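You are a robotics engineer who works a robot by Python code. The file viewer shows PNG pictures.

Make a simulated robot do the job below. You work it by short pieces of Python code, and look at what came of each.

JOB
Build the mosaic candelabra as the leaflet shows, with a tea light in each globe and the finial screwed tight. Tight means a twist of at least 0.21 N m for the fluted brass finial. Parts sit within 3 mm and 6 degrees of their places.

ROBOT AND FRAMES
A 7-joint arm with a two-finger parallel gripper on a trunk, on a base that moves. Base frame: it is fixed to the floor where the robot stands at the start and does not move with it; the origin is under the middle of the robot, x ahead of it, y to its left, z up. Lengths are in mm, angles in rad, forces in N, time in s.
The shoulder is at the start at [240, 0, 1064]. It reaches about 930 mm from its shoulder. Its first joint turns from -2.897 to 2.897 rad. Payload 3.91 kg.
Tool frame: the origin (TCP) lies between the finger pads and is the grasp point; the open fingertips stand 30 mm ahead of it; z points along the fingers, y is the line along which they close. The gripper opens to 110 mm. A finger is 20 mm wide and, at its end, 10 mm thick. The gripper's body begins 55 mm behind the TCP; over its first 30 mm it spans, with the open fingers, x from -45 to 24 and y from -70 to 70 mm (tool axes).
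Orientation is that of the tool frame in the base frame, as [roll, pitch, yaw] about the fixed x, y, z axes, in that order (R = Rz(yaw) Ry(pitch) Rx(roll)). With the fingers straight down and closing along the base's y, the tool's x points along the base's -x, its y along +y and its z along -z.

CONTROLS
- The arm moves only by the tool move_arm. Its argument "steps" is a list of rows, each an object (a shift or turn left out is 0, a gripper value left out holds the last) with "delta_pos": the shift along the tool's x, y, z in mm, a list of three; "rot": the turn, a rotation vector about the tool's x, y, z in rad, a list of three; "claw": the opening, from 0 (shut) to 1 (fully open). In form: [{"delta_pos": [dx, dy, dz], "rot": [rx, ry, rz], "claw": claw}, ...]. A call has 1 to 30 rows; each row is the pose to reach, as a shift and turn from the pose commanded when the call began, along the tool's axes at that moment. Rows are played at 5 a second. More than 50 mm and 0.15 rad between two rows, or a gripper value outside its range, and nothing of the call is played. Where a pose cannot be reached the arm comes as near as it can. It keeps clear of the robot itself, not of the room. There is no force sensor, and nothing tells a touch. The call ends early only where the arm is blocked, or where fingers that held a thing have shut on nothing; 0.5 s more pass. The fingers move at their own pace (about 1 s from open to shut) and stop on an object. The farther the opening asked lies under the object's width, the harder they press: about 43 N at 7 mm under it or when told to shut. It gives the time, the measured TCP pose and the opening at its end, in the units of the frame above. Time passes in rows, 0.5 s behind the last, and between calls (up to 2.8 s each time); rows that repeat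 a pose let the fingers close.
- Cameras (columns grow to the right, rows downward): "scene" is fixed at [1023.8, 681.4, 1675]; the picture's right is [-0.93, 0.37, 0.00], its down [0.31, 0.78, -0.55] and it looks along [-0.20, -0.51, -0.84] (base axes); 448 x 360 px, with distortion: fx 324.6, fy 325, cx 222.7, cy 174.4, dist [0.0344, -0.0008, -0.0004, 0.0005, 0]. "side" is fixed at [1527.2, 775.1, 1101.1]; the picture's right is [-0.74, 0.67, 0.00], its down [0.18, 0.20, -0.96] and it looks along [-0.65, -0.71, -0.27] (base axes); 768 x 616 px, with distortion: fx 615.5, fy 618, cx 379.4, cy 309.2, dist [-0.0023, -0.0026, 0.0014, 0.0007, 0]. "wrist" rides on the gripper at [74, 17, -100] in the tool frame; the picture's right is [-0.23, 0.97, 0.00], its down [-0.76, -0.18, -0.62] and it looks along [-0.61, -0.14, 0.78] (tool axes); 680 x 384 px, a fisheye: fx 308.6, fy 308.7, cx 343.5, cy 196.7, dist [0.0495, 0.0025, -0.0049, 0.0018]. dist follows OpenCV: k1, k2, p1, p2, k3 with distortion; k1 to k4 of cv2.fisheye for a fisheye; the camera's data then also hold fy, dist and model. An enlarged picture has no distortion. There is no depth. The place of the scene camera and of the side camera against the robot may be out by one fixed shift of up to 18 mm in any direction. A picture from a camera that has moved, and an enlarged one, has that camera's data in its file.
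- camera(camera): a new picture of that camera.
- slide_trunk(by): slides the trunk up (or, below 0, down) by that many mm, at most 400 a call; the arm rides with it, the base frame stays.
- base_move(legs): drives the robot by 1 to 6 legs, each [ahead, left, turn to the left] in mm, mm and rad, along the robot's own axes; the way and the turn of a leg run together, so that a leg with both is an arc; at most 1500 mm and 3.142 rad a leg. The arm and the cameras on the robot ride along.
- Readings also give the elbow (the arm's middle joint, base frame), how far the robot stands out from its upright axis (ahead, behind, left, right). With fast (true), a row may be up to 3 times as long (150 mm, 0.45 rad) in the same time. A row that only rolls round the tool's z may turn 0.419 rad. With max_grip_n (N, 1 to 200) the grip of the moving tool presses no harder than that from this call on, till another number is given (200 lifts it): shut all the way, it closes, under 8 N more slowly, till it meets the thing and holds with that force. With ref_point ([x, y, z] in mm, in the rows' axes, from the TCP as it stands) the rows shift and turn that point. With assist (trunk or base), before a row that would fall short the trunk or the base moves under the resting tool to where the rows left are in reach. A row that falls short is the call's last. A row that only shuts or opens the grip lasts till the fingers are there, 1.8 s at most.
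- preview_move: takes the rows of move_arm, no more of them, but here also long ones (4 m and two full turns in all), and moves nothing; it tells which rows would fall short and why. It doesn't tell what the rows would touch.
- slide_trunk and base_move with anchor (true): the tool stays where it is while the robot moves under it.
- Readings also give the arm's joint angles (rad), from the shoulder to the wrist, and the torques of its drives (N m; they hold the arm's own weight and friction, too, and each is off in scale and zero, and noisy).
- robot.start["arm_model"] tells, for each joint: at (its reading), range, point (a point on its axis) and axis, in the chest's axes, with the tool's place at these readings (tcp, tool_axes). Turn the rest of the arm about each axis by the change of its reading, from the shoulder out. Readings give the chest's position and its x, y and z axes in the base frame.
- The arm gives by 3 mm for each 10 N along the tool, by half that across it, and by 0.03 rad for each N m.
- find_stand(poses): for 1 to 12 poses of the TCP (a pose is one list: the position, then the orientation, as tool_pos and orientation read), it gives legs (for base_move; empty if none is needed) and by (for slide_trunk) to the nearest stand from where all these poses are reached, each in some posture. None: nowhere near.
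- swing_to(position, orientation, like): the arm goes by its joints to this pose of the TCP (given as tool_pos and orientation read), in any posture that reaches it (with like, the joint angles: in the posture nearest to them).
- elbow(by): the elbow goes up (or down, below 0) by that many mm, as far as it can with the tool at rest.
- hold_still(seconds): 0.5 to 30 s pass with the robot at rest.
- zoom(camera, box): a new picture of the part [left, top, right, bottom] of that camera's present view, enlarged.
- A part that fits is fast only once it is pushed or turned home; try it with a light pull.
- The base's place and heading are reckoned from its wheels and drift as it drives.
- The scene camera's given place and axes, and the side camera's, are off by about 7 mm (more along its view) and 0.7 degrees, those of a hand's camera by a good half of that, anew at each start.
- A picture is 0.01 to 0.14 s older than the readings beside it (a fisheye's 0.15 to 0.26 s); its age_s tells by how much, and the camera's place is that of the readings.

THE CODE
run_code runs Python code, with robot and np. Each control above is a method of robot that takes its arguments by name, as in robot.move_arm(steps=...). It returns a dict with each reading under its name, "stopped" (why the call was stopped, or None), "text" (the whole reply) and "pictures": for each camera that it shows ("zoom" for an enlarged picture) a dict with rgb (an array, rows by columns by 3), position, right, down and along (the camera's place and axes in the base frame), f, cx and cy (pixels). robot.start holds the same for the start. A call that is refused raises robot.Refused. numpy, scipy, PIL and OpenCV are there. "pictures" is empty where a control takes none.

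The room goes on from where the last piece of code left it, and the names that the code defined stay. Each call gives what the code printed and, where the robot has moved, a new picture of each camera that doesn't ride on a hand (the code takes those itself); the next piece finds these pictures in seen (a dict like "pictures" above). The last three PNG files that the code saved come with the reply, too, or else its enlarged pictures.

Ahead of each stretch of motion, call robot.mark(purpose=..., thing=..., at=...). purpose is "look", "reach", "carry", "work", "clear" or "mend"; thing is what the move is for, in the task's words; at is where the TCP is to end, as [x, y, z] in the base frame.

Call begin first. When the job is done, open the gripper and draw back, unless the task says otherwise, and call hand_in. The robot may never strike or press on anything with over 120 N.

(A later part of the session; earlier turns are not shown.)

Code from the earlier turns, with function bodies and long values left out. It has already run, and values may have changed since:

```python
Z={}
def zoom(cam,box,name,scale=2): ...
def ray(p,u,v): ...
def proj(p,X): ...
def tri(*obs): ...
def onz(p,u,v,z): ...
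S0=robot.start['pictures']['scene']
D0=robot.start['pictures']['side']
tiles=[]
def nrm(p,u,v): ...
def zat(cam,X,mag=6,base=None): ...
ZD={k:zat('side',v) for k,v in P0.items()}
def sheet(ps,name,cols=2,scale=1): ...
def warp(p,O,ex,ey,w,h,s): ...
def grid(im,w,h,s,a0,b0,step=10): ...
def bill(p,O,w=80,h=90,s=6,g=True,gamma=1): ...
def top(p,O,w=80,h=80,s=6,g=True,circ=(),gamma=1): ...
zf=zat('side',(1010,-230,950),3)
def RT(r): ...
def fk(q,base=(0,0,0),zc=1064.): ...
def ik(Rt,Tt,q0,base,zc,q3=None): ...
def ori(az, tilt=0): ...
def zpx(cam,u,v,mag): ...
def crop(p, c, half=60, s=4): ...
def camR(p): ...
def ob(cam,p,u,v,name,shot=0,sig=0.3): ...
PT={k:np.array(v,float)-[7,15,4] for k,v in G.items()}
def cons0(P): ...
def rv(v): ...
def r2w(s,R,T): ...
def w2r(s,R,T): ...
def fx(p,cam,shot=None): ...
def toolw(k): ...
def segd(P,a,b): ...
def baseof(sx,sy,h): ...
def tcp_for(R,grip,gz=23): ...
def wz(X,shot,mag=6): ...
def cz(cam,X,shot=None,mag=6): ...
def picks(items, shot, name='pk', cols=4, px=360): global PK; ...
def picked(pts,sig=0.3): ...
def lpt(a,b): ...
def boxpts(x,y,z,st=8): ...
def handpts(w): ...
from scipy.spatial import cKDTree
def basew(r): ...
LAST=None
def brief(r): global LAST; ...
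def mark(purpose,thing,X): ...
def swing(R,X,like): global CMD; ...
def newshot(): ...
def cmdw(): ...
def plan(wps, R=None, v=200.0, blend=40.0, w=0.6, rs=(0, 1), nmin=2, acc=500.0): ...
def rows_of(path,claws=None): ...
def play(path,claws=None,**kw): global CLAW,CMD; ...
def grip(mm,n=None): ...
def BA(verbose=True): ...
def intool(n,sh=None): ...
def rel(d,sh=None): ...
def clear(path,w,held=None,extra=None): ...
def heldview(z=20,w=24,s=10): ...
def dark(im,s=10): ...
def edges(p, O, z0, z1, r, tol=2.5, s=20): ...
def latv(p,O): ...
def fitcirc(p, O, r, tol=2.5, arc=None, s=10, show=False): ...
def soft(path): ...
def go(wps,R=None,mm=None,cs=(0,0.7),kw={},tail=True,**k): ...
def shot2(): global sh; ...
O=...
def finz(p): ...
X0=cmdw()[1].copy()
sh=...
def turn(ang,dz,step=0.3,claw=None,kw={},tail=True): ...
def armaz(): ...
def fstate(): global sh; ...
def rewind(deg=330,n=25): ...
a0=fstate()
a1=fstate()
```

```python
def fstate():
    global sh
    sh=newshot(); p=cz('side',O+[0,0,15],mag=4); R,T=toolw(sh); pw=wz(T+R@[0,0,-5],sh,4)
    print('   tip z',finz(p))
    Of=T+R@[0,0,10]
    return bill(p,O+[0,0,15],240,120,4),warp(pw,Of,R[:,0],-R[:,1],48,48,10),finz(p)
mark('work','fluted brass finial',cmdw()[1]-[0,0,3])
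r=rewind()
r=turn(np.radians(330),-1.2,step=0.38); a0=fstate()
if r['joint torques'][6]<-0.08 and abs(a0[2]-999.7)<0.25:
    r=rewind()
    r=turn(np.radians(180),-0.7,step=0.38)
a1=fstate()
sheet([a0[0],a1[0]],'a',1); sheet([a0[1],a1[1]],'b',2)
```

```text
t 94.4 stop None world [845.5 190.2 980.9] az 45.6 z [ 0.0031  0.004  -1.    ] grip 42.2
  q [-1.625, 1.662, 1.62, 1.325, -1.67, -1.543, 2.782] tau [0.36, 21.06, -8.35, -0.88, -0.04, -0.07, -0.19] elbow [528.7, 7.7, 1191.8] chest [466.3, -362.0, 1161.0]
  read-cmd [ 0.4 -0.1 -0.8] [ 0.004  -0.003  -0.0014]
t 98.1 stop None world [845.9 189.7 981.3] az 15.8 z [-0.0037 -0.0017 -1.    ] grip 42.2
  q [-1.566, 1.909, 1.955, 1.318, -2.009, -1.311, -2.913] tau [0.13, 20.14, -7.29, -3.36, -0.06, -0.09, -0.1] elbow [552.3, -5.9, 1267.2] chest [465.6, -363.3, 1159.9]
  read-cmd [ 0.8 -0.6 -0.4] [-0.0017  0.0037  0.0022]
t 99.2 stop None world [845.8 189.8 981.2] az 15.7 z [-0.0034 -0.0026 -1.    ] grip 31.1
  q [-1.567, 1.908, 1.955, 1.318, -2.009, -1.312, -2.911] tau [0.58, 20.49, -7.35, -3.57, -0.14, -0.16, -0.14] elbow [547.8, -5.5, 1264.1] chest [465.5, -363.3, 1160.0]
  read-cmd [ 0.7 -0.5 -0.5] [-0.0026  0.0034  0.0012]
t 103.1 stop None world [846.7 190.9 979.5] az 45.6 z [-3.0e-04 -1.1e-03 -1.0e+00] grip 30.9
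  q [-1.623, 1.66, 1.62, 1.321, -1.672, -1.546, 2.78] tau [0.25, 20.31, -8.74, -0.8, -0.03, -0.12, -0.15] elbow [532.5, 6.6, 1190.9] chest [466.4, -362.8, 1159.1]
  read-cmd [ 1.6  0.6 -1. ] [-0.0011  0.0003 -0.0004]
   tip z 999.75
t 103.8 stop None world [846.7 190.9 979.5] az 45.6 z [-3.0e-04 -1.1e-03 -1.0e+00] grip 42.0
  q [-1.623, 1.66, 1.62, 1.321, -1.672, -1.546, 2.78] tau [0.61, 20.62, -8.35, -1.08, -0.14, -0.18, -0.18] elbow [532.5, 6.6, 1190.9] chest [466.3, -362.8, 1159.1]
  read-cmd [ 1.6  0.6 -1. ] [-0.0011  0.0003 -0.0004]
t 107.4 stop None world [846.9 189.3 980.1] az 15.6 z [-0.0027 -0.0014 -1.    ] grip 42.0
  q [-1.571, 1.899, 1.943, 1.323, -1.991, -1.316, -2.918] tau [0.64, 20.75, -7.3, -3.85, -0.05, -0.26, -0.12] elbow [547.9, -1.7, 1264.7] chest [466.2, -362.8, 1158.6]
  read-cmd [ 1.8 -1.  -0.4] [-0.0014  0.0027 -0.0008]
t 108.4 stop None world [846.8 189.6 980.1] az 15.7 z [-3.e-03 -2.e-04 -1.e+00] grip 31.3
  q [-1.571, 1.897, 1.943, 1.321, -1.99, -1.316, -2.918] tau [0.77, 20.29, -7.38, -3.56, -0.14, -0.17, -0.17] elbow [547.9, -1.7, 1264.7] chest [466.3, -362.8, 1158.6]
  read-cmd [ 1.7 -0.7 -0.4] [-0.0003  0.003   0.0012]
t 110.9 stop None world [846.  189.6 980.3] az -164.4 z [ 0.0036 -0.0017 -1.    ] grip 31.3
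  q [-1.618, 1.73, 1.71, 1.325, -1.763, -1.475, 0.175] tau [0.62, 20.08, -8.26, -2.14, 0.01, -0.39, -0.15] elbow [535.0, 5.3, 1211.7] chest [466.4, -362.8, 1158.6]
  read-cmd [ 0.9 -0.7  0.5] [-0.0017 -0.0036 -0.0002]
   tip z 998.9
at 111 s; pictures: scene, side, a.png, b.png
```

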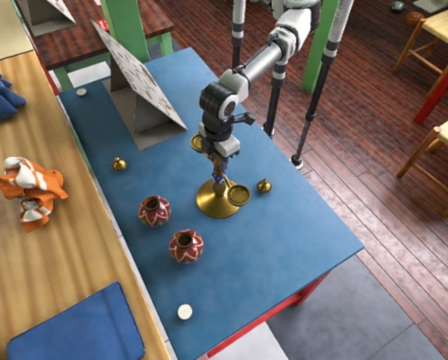

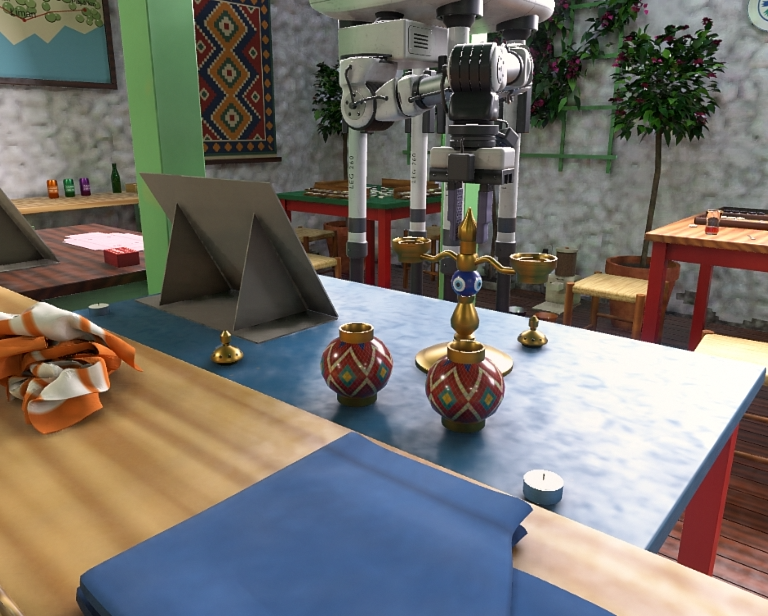

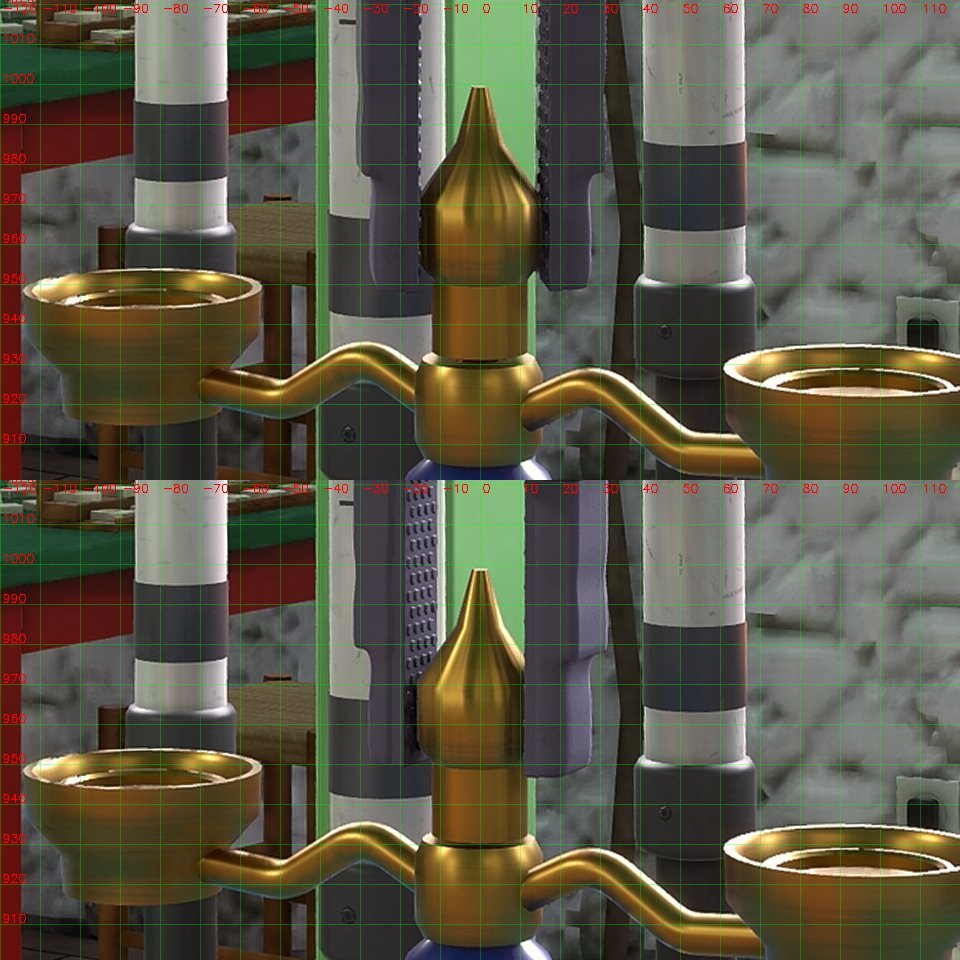

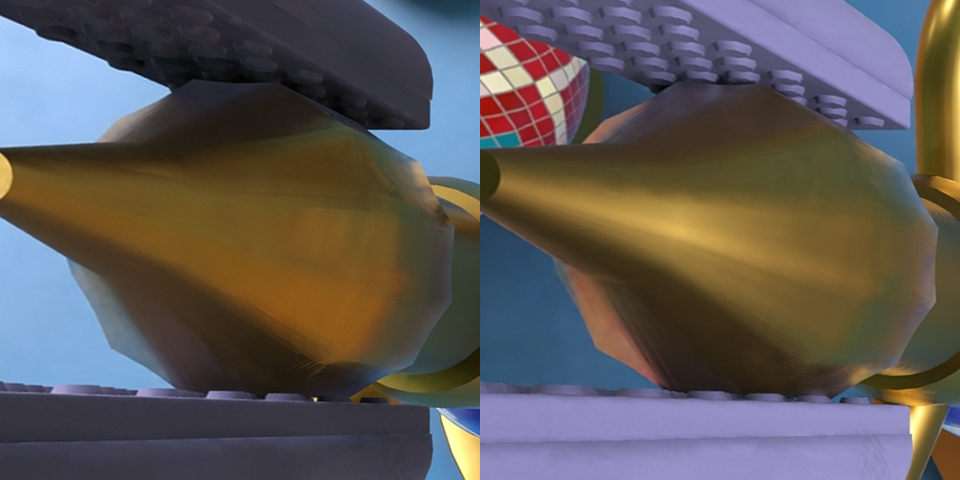

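```python
def armaz():
    # heading of the arm from the near cup's sides in the side view
    C=O+104.5*np.array([np.cos(np.radians(ARMAZ)),np.sin(np.radians(ARMAZ)),0]); p=cz('side',C-[0,0,20]); e=edges(p,C,931,936,31.2,4)
    t=np.array([-np.sin(np.radians(ARMAZ)),np.cos(np.radians(ARMAZ))])
    return round(ARMAZ+np.degrees(e[0]/(t@latv(p,C))/104.5),1),e[1]
ARMAZ=98.; az0=armaz()[0]; print(armaz())
def tight(r): 
    a=armaz(); print('   arm',a,'tau7',r['joint torques'][6]); return abs(r['joint torques'][6]+0.155)>0.1 or abs(a[0]-az0)>1
for k in range(2):
    r=turn(np.radians(75),-0.3,step=0.33); a0=fstate()
    if tight(r): break
sheet([a0[0],a0[1]],'a',2)
```

```text
(np.float64(98.0), np.float64(62.74))
t 112.3 stop None world [846.  189.5 980. ] az 120.6 z [-0.0021 -0.0035 -1.    ] grip 31.3
  q [-1.621, 1.686, 1.651, 1.321, -1.703, -1.524, 1.478] tau [-0.87, 20.25, -8.29, -1.71, 0.14, -0.56, -0.17] elbow [531.6, 6.5, 1194.4] chest [465.8, -362.8, 1158.4]
  read-cmd [ 0.9 -0.8  0.5] [-0.0036  0.002  -0.0014]
   tip z 1025.0
   arm (np.float64(98.0), np.float64(62.74)) tau7 -0.17
t 113.7 stop None world [845.4 189.1 978.8] az 45.6 z [-0.004   0.0011 -1.    ] grip 31.3
  q [-1.623, 1.658, 1.614, 1.323, -1.665, -1.552, 2.782] tau [0.13, 20.25, -8.57, -1.22, 0.05, -0.24, -0.15] elbow [533.5, 7.4, 1187.7] chest [465.7, -362.8, 1158.2]
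  read-cmd [ 0.3 -1.2 -0.4] [ 0.0011  0.004  -0.0014]
   tip z 998.25
   arm (np.float64(98.0), np.float64(62.74)) tau7 -0.15
at 114 s; pictures: scene, side, a.png
```

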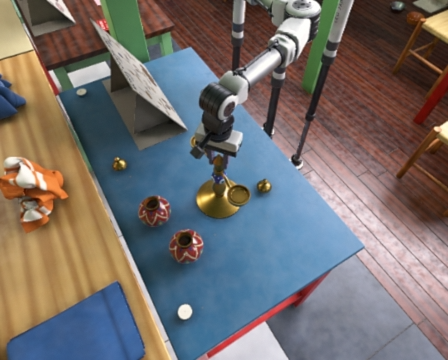

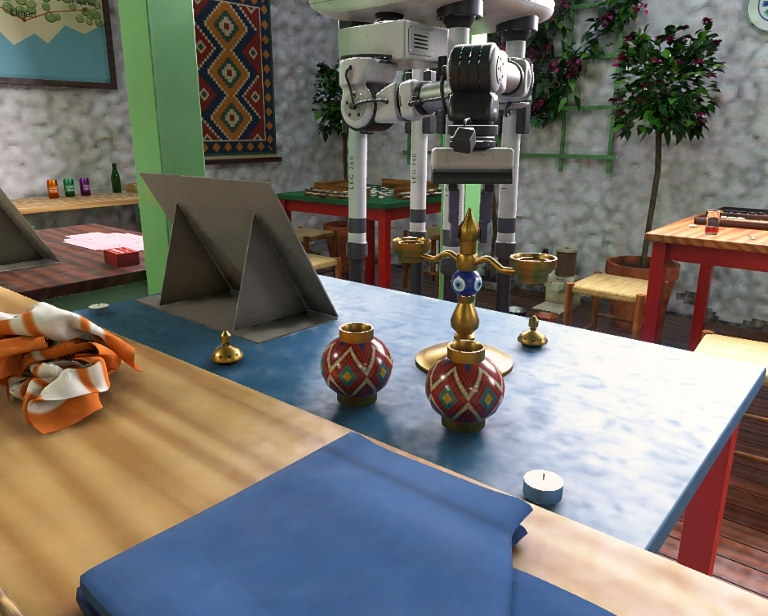

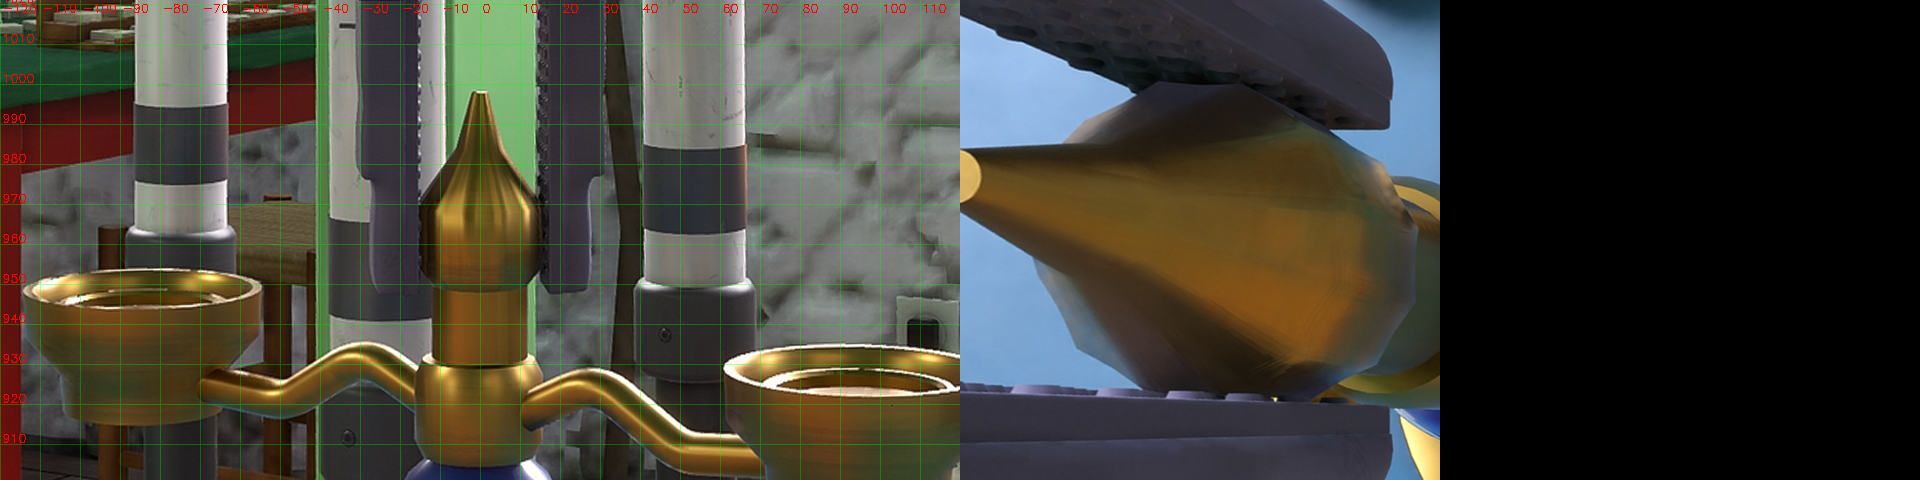

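```python
mark('work','fluted brass finial',cmdw()[1]-[0,0,1])
r=rewind(270,35)
for k,(a,dz_) in enumerate([(60,-2),(30,-0.6),(25,-0.1),(20,-0.1),(20,0),(20,0),(20,0)]):
    r=turn(np.radians(a),dz_,step=0.3,tail=False); a0=fstate()
    if tight(r): break
print(k); sheet([a0[0],a0[1]],'a',2)
```

```text
t 114.4 stop None world [845.4 189.1 978.8] az 45.6 z [-0.004   0.0011 -1.    ] grip 42.1
  q [-1.623, 1.658, 1.614, 1.323, -1.665, -1.552, 2.782] tau [0.66, 20.77, -8.26, -1.06, -0.15, -0.16, -0.17] elbow [533.5, 7.4, 1187.7] chest [465.6, -362.8, 1158.2]
  read-cmd [ 0.3 -1.2 -0.4] [ 0.0011  0.004  -0.0014]
t 117.5 stop None world [845.3 189.4 978.8] az -44.4 z [-2.5e-03  3.0e-04 -1.0e+00] grip 42.1
  q [-1.595, 1.826, 1.841, 1.321, -1.888, -1.382, -1.897] tau [0.05, 21.18, -8.2, -2.62, -0.09, -0.26, -0.19] elbow [539.8, 2.9, 1242.3] chest [466.5, -363.5, 1160.0]
  read-cmd [ 0.2 -0.9 -0.4] [ 0.0002  0.0025 -0.0006]
t 118.9 stop None world [845.1 189.5 979.2] az -44.3 z [-2.5e-03  3.0e-04 -1.0e+00] grip 31.0
  q [-1.597, 1.826, 1.841, 1.321, -1.888, -1.384, -1.899] tau [0.93, 20.76, -7.48, -2.62, -0.05, -0.22, -0.24] elbow [539.8, 2.9, 1242.3] chest [466.5, -363.6, 1160.0]
  read-cmd [ 0.  -0.8  0. ] [0.0002 0.0025 0.0014]
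t 120.3 stop None world [845.5 189.6 979. ] az -104.4 z [ 0.0011  0.0018 -1.    ] grip 31.0
  q [-1.607, 1.773, 1.77, 1.321, -1.815, -1.433, -0.864] tau [0.48, 17.99, -6.78, -1.96, -0.05, -0.27, -0.15] elbow [539.1, 5.8, 1224.9] chest [466.3, -363.9, 1160.1]
  read-cmd [ 0.4 -0.7  1.8] [ 0.0018 -0.0011 -0.0014]
   tip z 998.1
   arm (np.float64(98.0), np.float64(62.74)) tau7 -0.15
t 121.2 stop None world [845.7 189.4 978.8] az -134.3 z [ 3.0e-04  2.5e-03 -1.0e+00] grip 31.0
  q [-1.614, 1.747, 1.735, 1.323, -1.782, -1.456, -0.347] tau [0.24, 16.87, -5.87, -1.22, -0.31, -0.87, -0.19] elbow [533.4, 5.8, 1218.2] chest [466.3, -363.7, 1159.9]
  read-cmd [ 0.6 -0.9  2.2] [ 0.0025 -0.0002  0.0012]
   tip z 998.05
   arm (np.float64(98.0), np.float64(62.74)) tau7 -0.19
t 122.1 stop None world [845.8 189.2 978.7] az -159.3 z [ 0.      0.0028 -1.    ] grip 31.0
  q [-1.618, 1.73, 1.71, 1.325, -1.759, -1.473, 0.086] tau [-1.12, 17.19, -5.85, -0.94, -0.09, -1.08, -0.16] elbow [532.2, 5.3, 1210.5] chest [466.5, -363.7, 1159.8]
  read-cmd [ 0.7 -1.1  2.2] [0.0028 0.     0.0006]
   tip z 997.95
   arm (np.float64(98.0), np.float64(62.74)) tau7 -0.16
t 123.1 stop None world [845.8 189.1 978.7] az -179.3 z [ 0.003   0.0016 -1.    ] grip 31.0
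  q [-1.62, 1.721, 1.698, 1.325, -1.749, -1.48, 0.431] tau [-1.13, 17.08, -5.69, -0.78, 0.0, -1.09, 0.08] elbow [532.5, 8.1, 1211.0] chest [466.8, -362.6, 1160.3]
  read-cmd [ 0.7 -1.2  2.3] [ 0.0017 -0.003   0.0016]
   tip z 997.8
   arm (np.float64(98.0), np.float64(62.75)) tau7 0.08
3
at 123 s; pictures: scene, side, a.png
```

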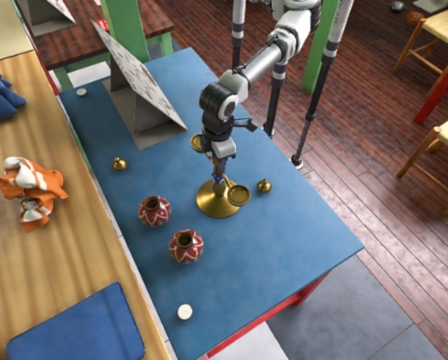

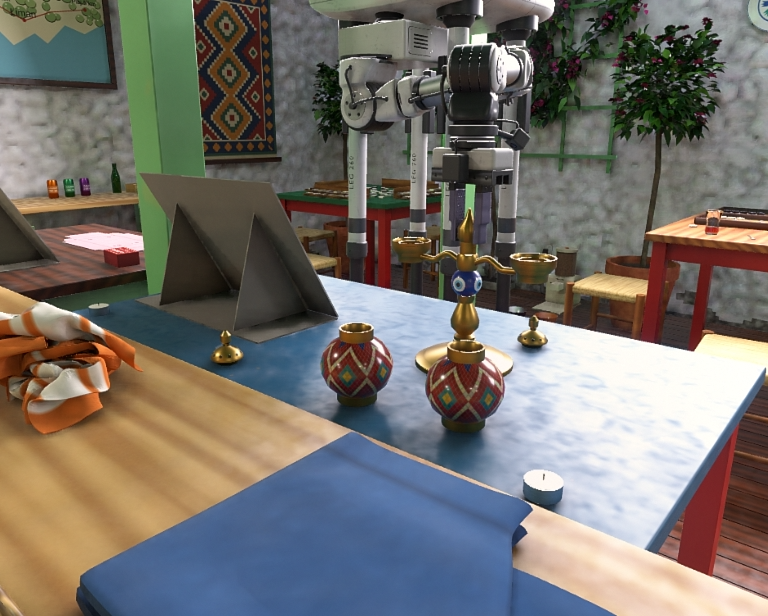

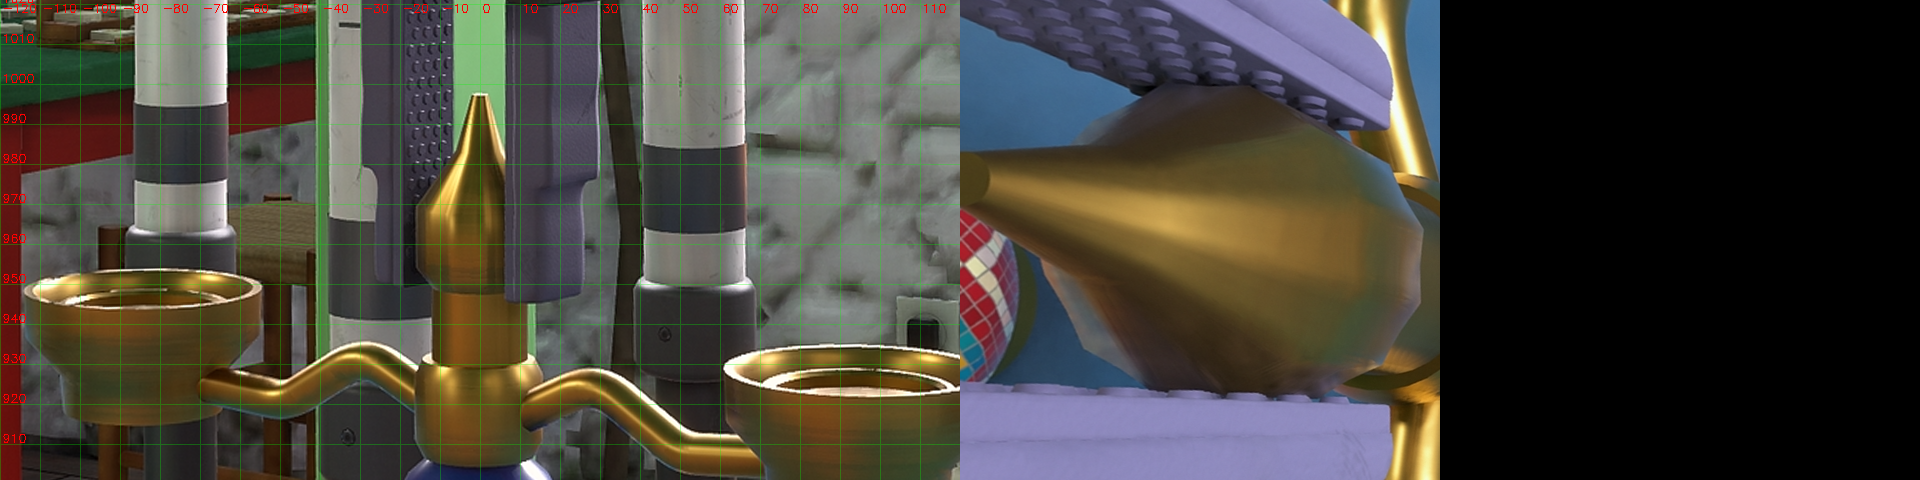

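```python
r=turn(np.radians(4),0,step=0.3,tail=False); a0=fstate(); tight(r)
sheet([a0[0],a0[1]],'a',2)
```

```text
t 123.7 stop None world [845.8 189.1 978.6] az 177.0 z [ 0.0061  0.0013 -1.    ] grip 31.0
  q [-1.62, 1.716, 1.693, 1.325, -1.744, -1.485, 0.496] tau [-1.04, 17.32, -5.65, -1.5, 0.39, -0.67, 0.05] elbow [530.5, 10.1, 1206.2] chest [466.6, -362.9, 1160.3]
  read-cmd [ 0.7 -1.2  2.2] [ 0.0013 -0.0061  0.0053]
   tip z 997.75
   arm (np.float64(97.9), np.float64(62.75)) tau7 0.05
at 124 s; pictures: scene, side, a.png
```

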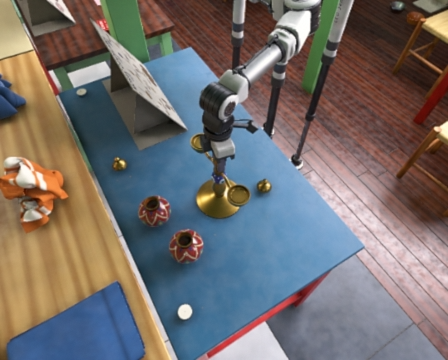

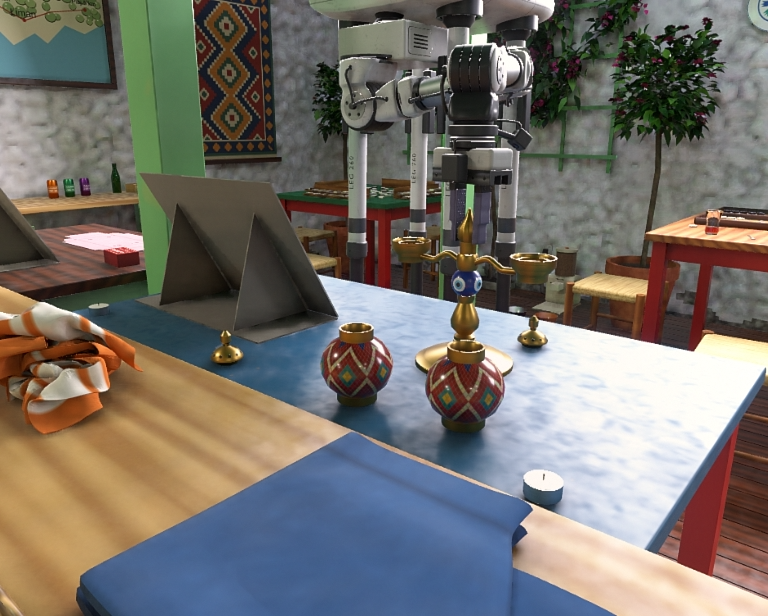

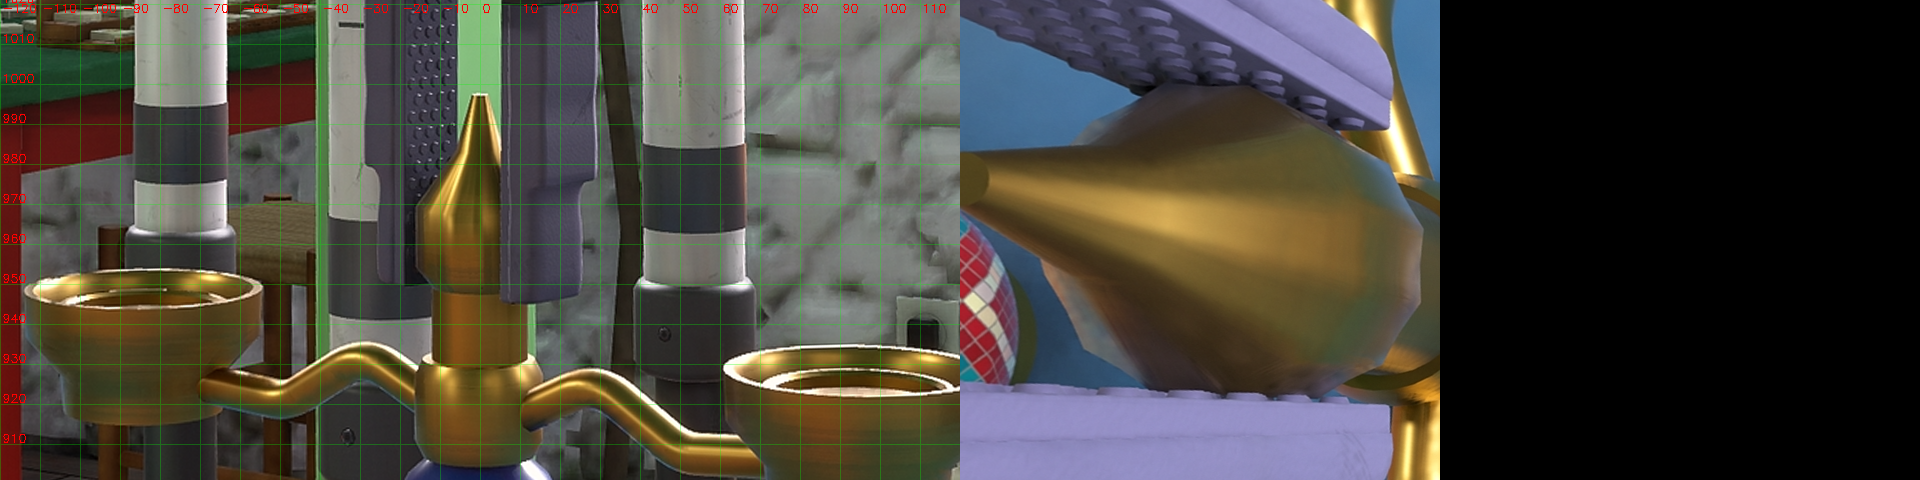

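```python
for k in range(3):
    r=turn(np.radians(6),0,step=0.3,tail=False); a0=fstate(); tight(r)
    if r['joint torques'][6]>0.19 or abs(armaz()[0]-az0)>1.2: break
sheet([a0[0],a0[1]],'a',2)
```

```text
t 124.3 stop None world [845.7 189.  978.6] az 171.2 z [ 0.0037  0.0041 -1.    ] grip 31.0
  q [-1.623, 1.709, 1.682, 1.328, -1.733, -1.491, 0.592] tau [0.39, 17.05, -5.88, -0.32, -0.12, -0.66, 0.25] elbow [530.0, 10.7, 1204.4] chest [466.6, -362.5, 1160.3]
  read-cmd [ 0.6 -1.3  2.2] [ 0.0041 -0.0037  0.01  ]
   tip z 997.7
   arm (np.float64(97.8), np.float64(62.78)) tau7 0.25
at 124 s; pictures: scene, side, a.png
```

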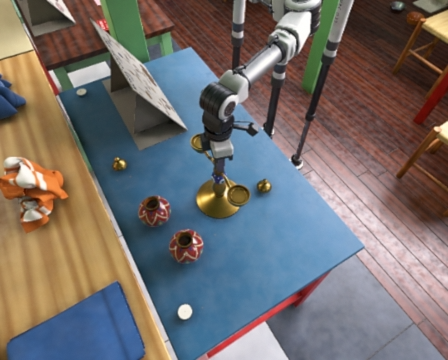

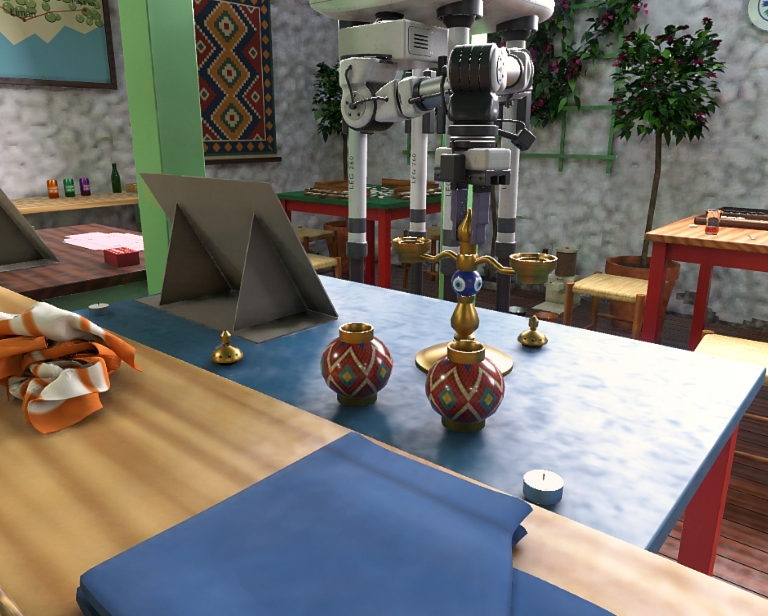

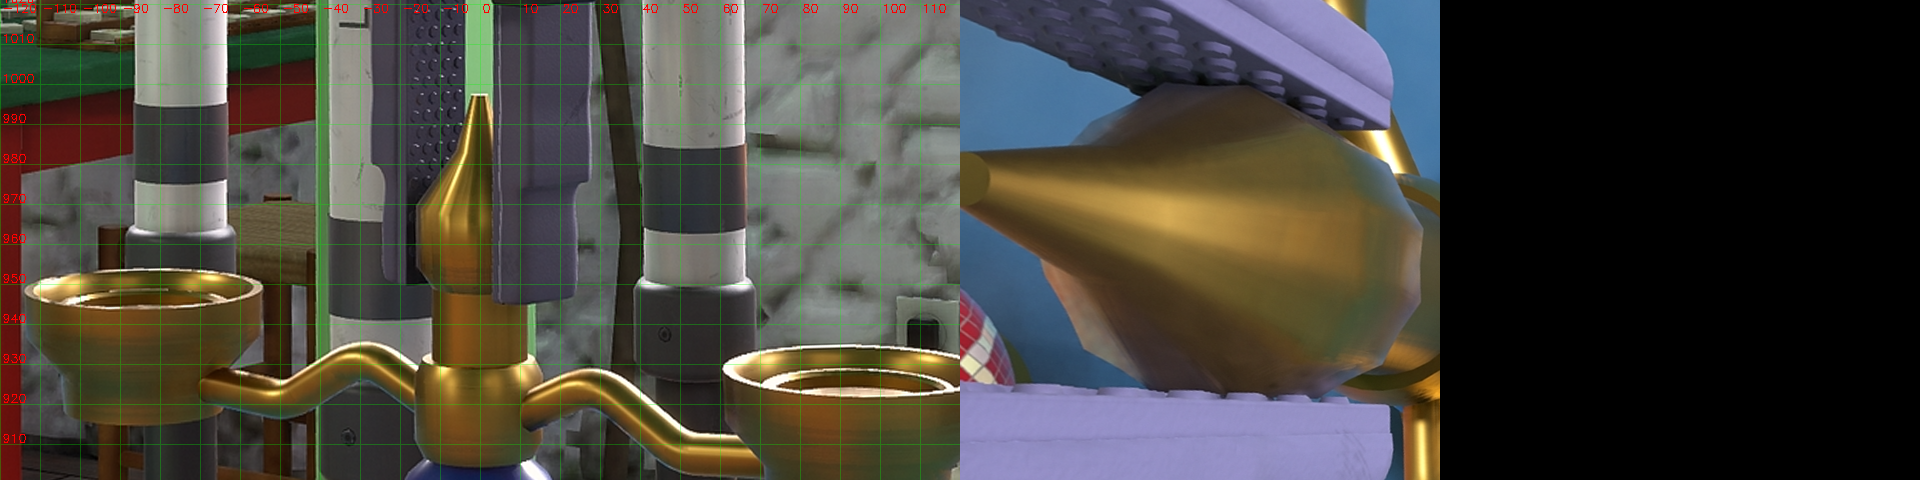

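```python
mark('clear','fluted brass finial',cmdw()[1]+[0,0,70])
r=grip(56); a1=fstate()
sheet([a0[1],a1[1]],'b',2)
S1=fx(S0,'scene'); D1=fx(D0,'side')
LBL=tri((fx(tiles[2],'scene'),805/2,620/2),(D1,338,317))[0]
LP=np.array([PT['LTL']+a*(PT['LTR']-PT['LTL'])+b*(LBL-PT['LTL']) for a in np.linspace(0,1,60) for b in np.linspace(-0.01,1,40)])
FN=tri((fx(Z['z3'],'scene'),357/2,190/2),(fx(ZD['fin'],'side'),56,166))[0]; FF=tri((fx(tiles[1],'scene'),131/2,568/2),(fx(zf,'side'),985-768,551))[0]
LEAF=np.vstack([LP,[F+t*np.array([-58,-8,200]) for F in (FN,FF) for t in np.linspace(0,1,25)]]); LT=cKDTree(LEAF)
def clear(path,w,held=None):
    H=handpts(w) if held is None else np.vstack([handpts(w),held])
    return [int(LT.query(H@R.T+T)[0].min()) for R,T in path]
o,d1=ray(D1,0,286);_,d2=ray(D1,645,550); n=np.cross(d1,d2)
for uv in [(37,53),(60,110),(168,357)]:
    o2,d=ray(S1,*uv); print('counter edge',(o2+d*((o-o2)@n)/(d@n)).round())
for a,b_ in [((117,0),(148,294)),((194,0),(205,175))]:
    o,d1=ray(D1,*a); print('post ray',[(o+d1*(y-o[1])/d1[1])[:2].round().tolist() for y in (-560,-650,-750)])
print([[(ray(S1,*uv)[0]+ray(S1,*uv)[1]*(y-S1['position'][1])/ray(S1,*uv)[1][1])[:2].round().tolist() for y in (-560,-650,-750)] for uv in [(101,0),(137,0)]])
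b=basew(LAST)
for az in [110,150,188]:
 for q3 in [1.9,2.0,2.1,2.3,2.45]:
    q,e=ik(ori(az),PT['tea2']+[0,0,22],np.array([-0.3,1.6,q3,1.2,-1.8,-1.1,0]),b,1159,q3); R,T,p=fk(q,b,1159); print(az,q.round(2),p[3].round(),round(LT.query(handpts(55)@R.T+T)[0].min()),round(segd(LEAF,p[4],p[5])),round(np.linalg.norm(LEAF-p[5],axis=1).min()))
```

```text
t 125.1 stop None world [845.1 190.4 975.4] az 170.8 z [-0.0011  0.0058 -1.    ] grip 55.8
  q [-1.621, 1.709, 1.688, 1.328, -1.728, -1.491, 0.6] tau [0.8, 20.87, -8.18, -1.29, -0.03, -0.13, -0.19] elbow [530.4, 9.2, 1207.4] chest [466.7, -362.5, 1160.2]
  read-cmd [ 0.   0.1 -1. ] [0.0058 0.0011 0.002 ]
   tip z 997.7
counter edge [1305. -758.  793.]
counter edge [1260. -367.  800.]
counter edge [1130.  562.  800.]
post ray [[1041.0, -560.0], [1007.0, -650.0], [970.0, -750.0]]
post ray [[878.0, -560.0], [834.0, -650.0], [784.0, -750.0]]
[[[989.0, -560.0], [985.0, -650.0], [981.0, -750.0]], [[864.0, -560.0], [852.0, -650.0], [838.0, -750.0]]]
110 [-0.25  1.49  1.9   1.17 -1.62 -1.24  0.43] [ 910. -250. 1119.] 71 45 133
110 [-0.23  1.55  2.    1.17 -1.73 -1.17  0.43] [ 914. -257. 1138.] 71 56 133
110 [-0.19  1.61  2.1   1.17 -1.83 -1.1   0.45] [ 917. -265. 1156.] 71 64 133
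110 [-0.12  1.71  2.3   1.17 -2.05 -0.99  0.5 ] [ 921. -288. 1187.] 71 76 133
110 [-0.05  1.78  2.45  1.17 -2.23 -0.91  0.56] [ 922. -309. 1207.] 71 82 133
150 [-0.25  1.49  1.9   1.17 -1.62 -1.24 -0.27] [ 910. -250. 1119.] 53 45 133
150 [-0.23  1.55  2.    1.17 -1.73 -1.17 -0.26] [ 914. -257. 1138.] 53 56 133
150 [-0.19  1.61  2.1   1.17 -1.83 -1.1  -0.25] [ 917. -265. 1156.] 53 64 133
150 [-0.12  1.71  2.3   1.17 -2.05 -0.99 -0.2 ] [ 921. -288. 1187.] 53 76 133
150 [-0.05  1.78  2.45  1.17 -2.23 -0.91 -0.13] [ 922. -309. 1207.] 53 82 133
188 [-0.25  1.49  1.9   1.17 -1.62 -1.24 -0.94] [ 910. -250. 1119.] 40 45 133
188 [-0.23  1.55  2.    1.17 -1.73 -1.17 -0.93] [ 914. -257. 1138.] 40 56 133
188 [-0.19  1.61  2.1   1.17 -1.83 -1.1  -0.91] [ 917. -265. 1156.] 40 64 133
188 [-0.12  1.71  2.3   1.17 -2.05 -0.99 -0.86] [ 921. -288. 1187.] 40 76 133
188 [-0.05  1.78  2.45  1.17 -2.23 -0.91 -0.8 ] [ 922. -309. 1207.] 40 82 133
at 125 s; pictures: scene, side, b.png
```

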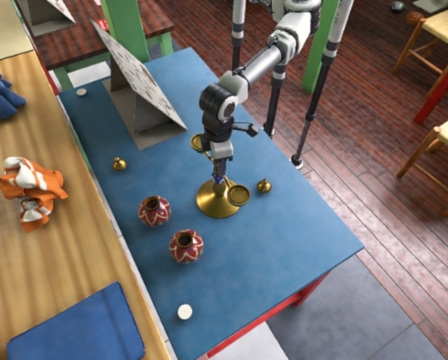

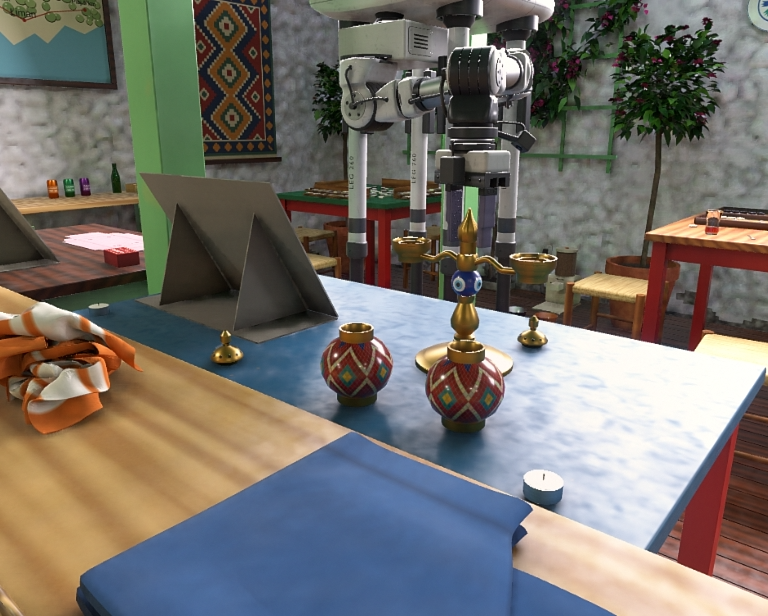

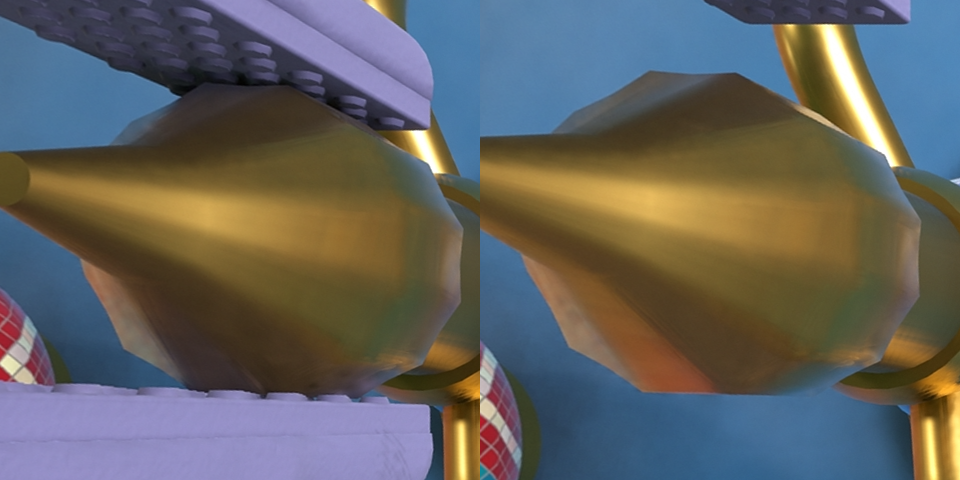

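```python
T_=cmdw()[1]; Xt=np.array([PT['tea2'][0],PT['tea2'][1],850])
wps=[[T_[0],T_[1],1075],[1040,-110,1105],[1170,-450,1010],Xt]
kk=dict(v=230,blend=[30,100,100],rs=(0.15,0.7))
path=plan(wps,ori(125),**kk); print(len(path),clear(path,60))
pv=robot.preview_move(steps=rows_of(path))['text']; print(pv)
if pv.startswith('every') and min(clear(path,60))>30:
    mark('reach','far tea light',Xt-[0,0,52])
    r=go(wps,ori(125),mm=62,**kk)
    sh=newshot(); q=np.array(r['joint angles']); R,T,p=fk(q,b,r['chest position'][2]); print(T,segd(LEAF,p[4],p[5]))
    picks([('wrist','tea2',50,1),('side','t_a1',40,0),('side','t_a4',40,0),('scene','t_a4',40,0),('side','tea2',50,0),('scene','tea2',50,1)],sh,cols=3)
```

```text
24 [264, 270, 279, 252, 210, 170, 129, 91, 58, 42, 41, 38, 35, 34, 39, 47, 57, 68, 64, 60, 63, 73, 77, 77]
every row is in reach
t 130.5 stop None world [1174.4 -469.1  849.4] az 125.0 z [-0.0012  0.0028 -1.    ] grip 61.8
  q [-0.276, 1.569, 1.848, 1.23, -1.662, -1.311, 0.148] tau [0.22, 21.07, -7.75, -0.86, -0.04, -0.12, -0.14] elbow [908.8, -232.8, 1144.2] chest [466.2, -362.7, 1155.4]
  read-cmd [ 0.3 -0.7 -0.6] [0.0028 0.0013 0.0008]
[1175.53682617 -468.46900996  850.18693433] 81.50374337433118
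at 131 s; pictures: scene, side, pk.png
```

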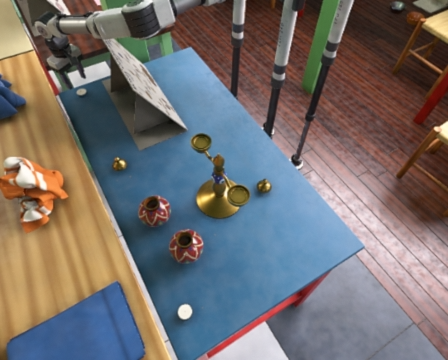

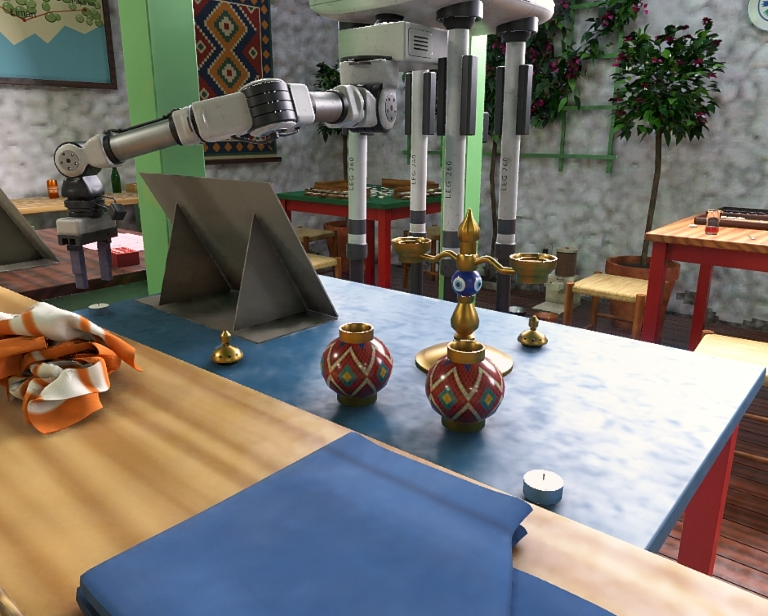

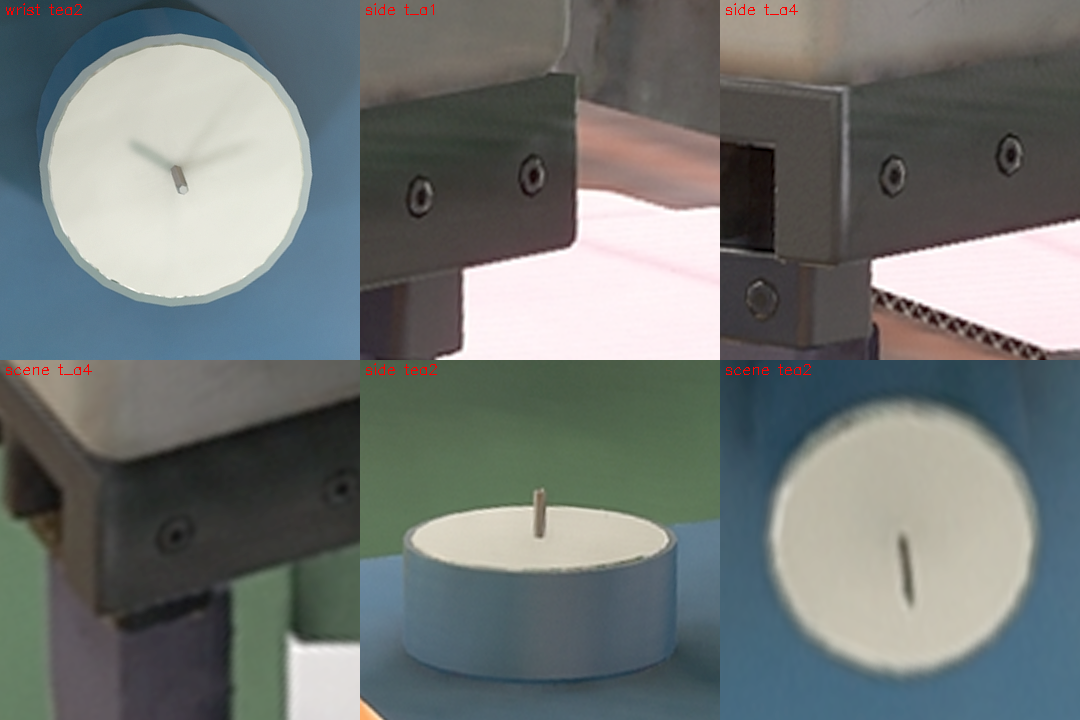

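```python
picked([(176,170.5),(533,175),(892.5,176),(175,535.5)])
BA(False); d=intool('tea2'); print(PT['tea2'],d,PT['rod'],PT['spA'])
X=rel(d-[0,0,22.8])
mark('reach','far tea light',X)
r=robot.elbow(by=65); brief(r)
r=go([X],v=90,mm=52)
shot2(); q=np.array(r['joint angles']); R,T,p=fk(q,b,r['chest position'][2]); print(segd(LEAF,p[4],p[5]))
pw=wz(PT['tea2'],sh,3); c=fitcirc(pw,PT['tea2'],17.8,2.5); print(c,intool(c[0]))
sheet([top(pw,PT['tea2'],50,50,9.6),bill(cz('side',PT['tea2']),PT['tea2'],100,60,8)],'a',2)
```

```text
res ('scene', 0, 't_b1') 0.82
cost 46.0 wrist [-1.6296e+00 -2.1380e-01 -3.9896e+00  2.0000e-03 -3.6000e-03  2.4000e-03] stand [ 4.3959 -5.7531 -0.0076] shot [ 4.065e-01 -4.153e-01  3.209e-01 -7.000e-04  4.000e-04 -0.000e+00]
[1173.78314692 -467.60662792  775.47536487] [ 1.74803056  0.28345583 74.25035713] [845.2631316  189.66024702 945.93109345] [1093.21432084   -4.75108714  759.56264336]
t 131.6 stop None world [1174.1 -469.1  849.4] az 125.0 z [-7.e-04  2.e-03 -1.e+00] grip 61.8
  q [-0.169, 1.778, 2.206, 1.232, -2.026, -1.073, 0.215] tau [0.19, 21.36, -6.59, -3.9, -0.12, -0.3, -0.11] elbow [913.7, -267.8, 1210.9] chest [465.9, -363.4, 1159.9]
  read-cmd [ 0.1 -0.9 -0.6] [0.002  0.0007 0.0008]
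t 133.5 stop None world [1173.4 -467.   798.8] az 125.1 z [-0.003   0.0052 -1.    ] grip 50.8
  q [-0.166, 1.66, 2.185, 1.173, -1.929, -1.056, 0.209] tau [0.6, 21.49, -6.46, -3.13, -0.13, -0.19, -0.13] elbow [917.2, -268.5, 1169.8] chest [466.1, -363.2, 1159.9]
  read-cmd [ 0.3 -0.5  0.2] [0.0052 0.003  0.0018]
71.74469570751322
(array([1174.73, -467.47,  775.48]), np.float64(18.29), 0.78) [-0.69071203  0.75874045 23.63721527]
at 134 s; pictures: scene, side, a.png
```

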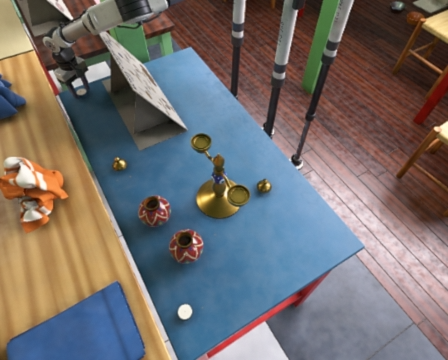

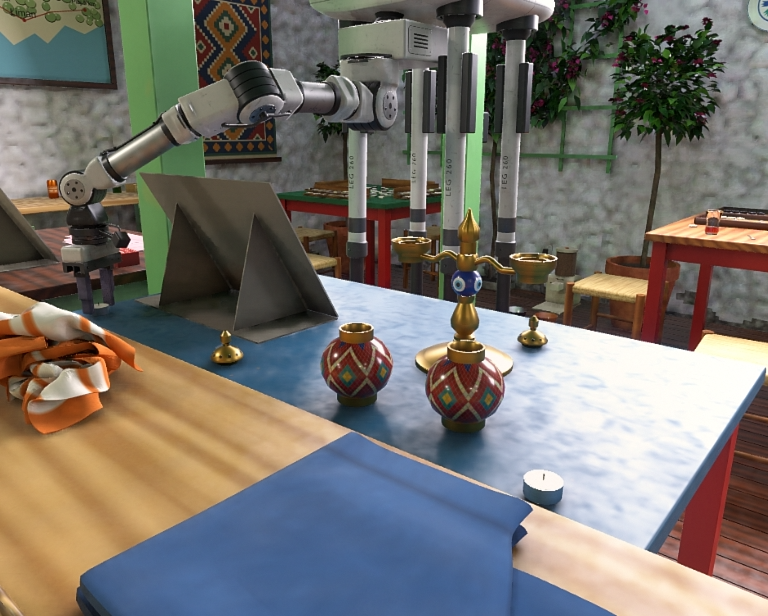

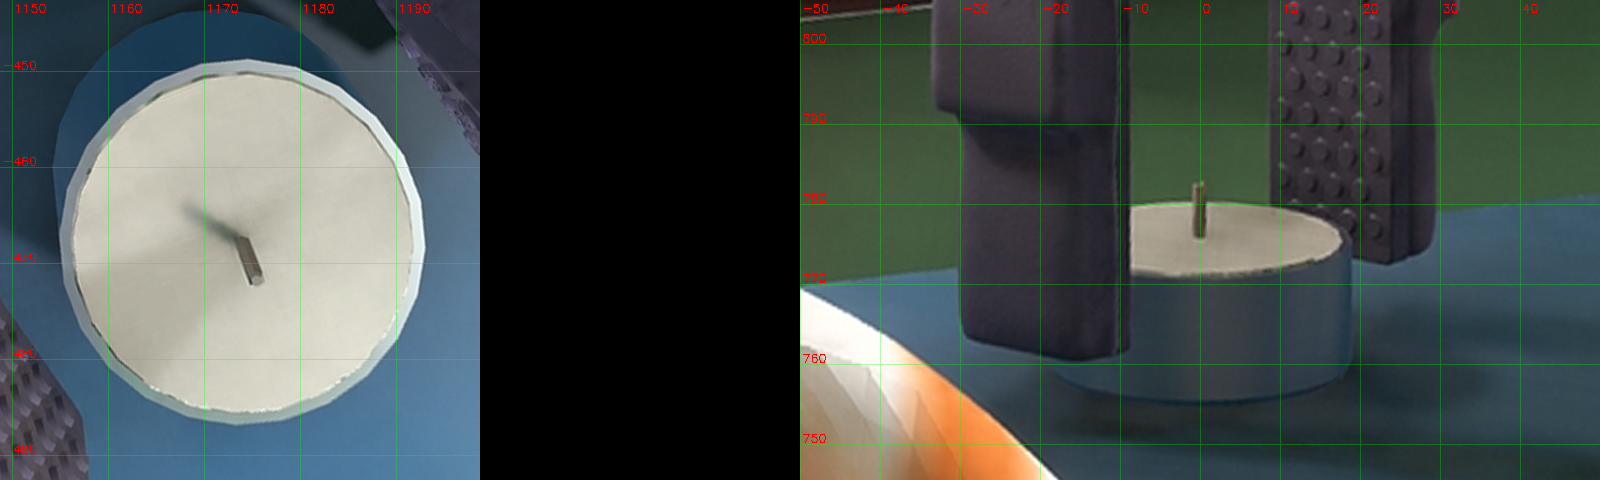

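```python
r=grip(32,10); shot2()
pw=wz(PT['tea2'],sh,3); c=fitcirc(pw,PT['tea2'],19,0.9); print(c,intool(c[0]))
u=np.array([np.cos(np.radians(97.8)),np.sin(np.radians(97.8)),0]); O=PT['rod'].copy(); ims=[top(pw,PT['tea2'],50,50,9.6)]
for n_,sg in [('cR',-1),('cL',1)]:
    C=O+sg*104.8*u; C[2]=939
    ps_=cz('scene',C); pd_=cz('side',C); c=fitcirc(ps_,C,31.4,1.2,arc=[(150,350)]); e=edges(pd_,c[0],933,937,31.3,2); print(n_,C,c,e)
    PT[n_]=c[0]; ims+=[top(ps_,c[0],circ=[31.4]),bill(pd_,c[0],80,80,6)]
    print(' ring',fitcirc(ps_,c[0]-[0,0,4],22.4,1.0,arc=[(150,350)]))
sheet(ims,'a',3)
```

```text
t 135.1 stop None world [1173.4 -466.9  798.7] az 125.1 z [-0.003   0.0052 -1.    ] grip 37.1
  q [-0.166, 1.66, 2.185, 1.173, -1.929, -1.056, 0.209] tau [0.64, 21.95, -6.41, -3.11, -0.13, -0.22, -0.15] elbow [917.2, -268.5, 1169.8] chest [466.1, -363.2, 1159.9]
  read-cmd [ 0.3 -0.4  0.1] [0.0052 0.003  0.0018]
(array([1173.99, -467.75,  775.48]), np.float64(18.98), 0.99) [-0.57514043 -0.06583255 23.5379999 ]
cR [859.48612359  85.82987334 939.        ] (array([859.95,  85.39, 939.  ]), np.float64(31.42), 0.98) (np.float64(-0.22), np.float64(64.05))
 ring (array([860.01,  85.28, 935.  ]), np.float64(22.46), 1.0)
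cL [831.04013961 293.4906207  939.        ] (array([832.08, 293.68, 939.  ]), np.float64(31.46), 0.95) (np.float64(0.05), np.float64(62.74))
 ring (array([832.05, 293.53, 935.  ]), np.float64(22.41), 1.0)
at 135 s; pictures: scene, side, a.png
```

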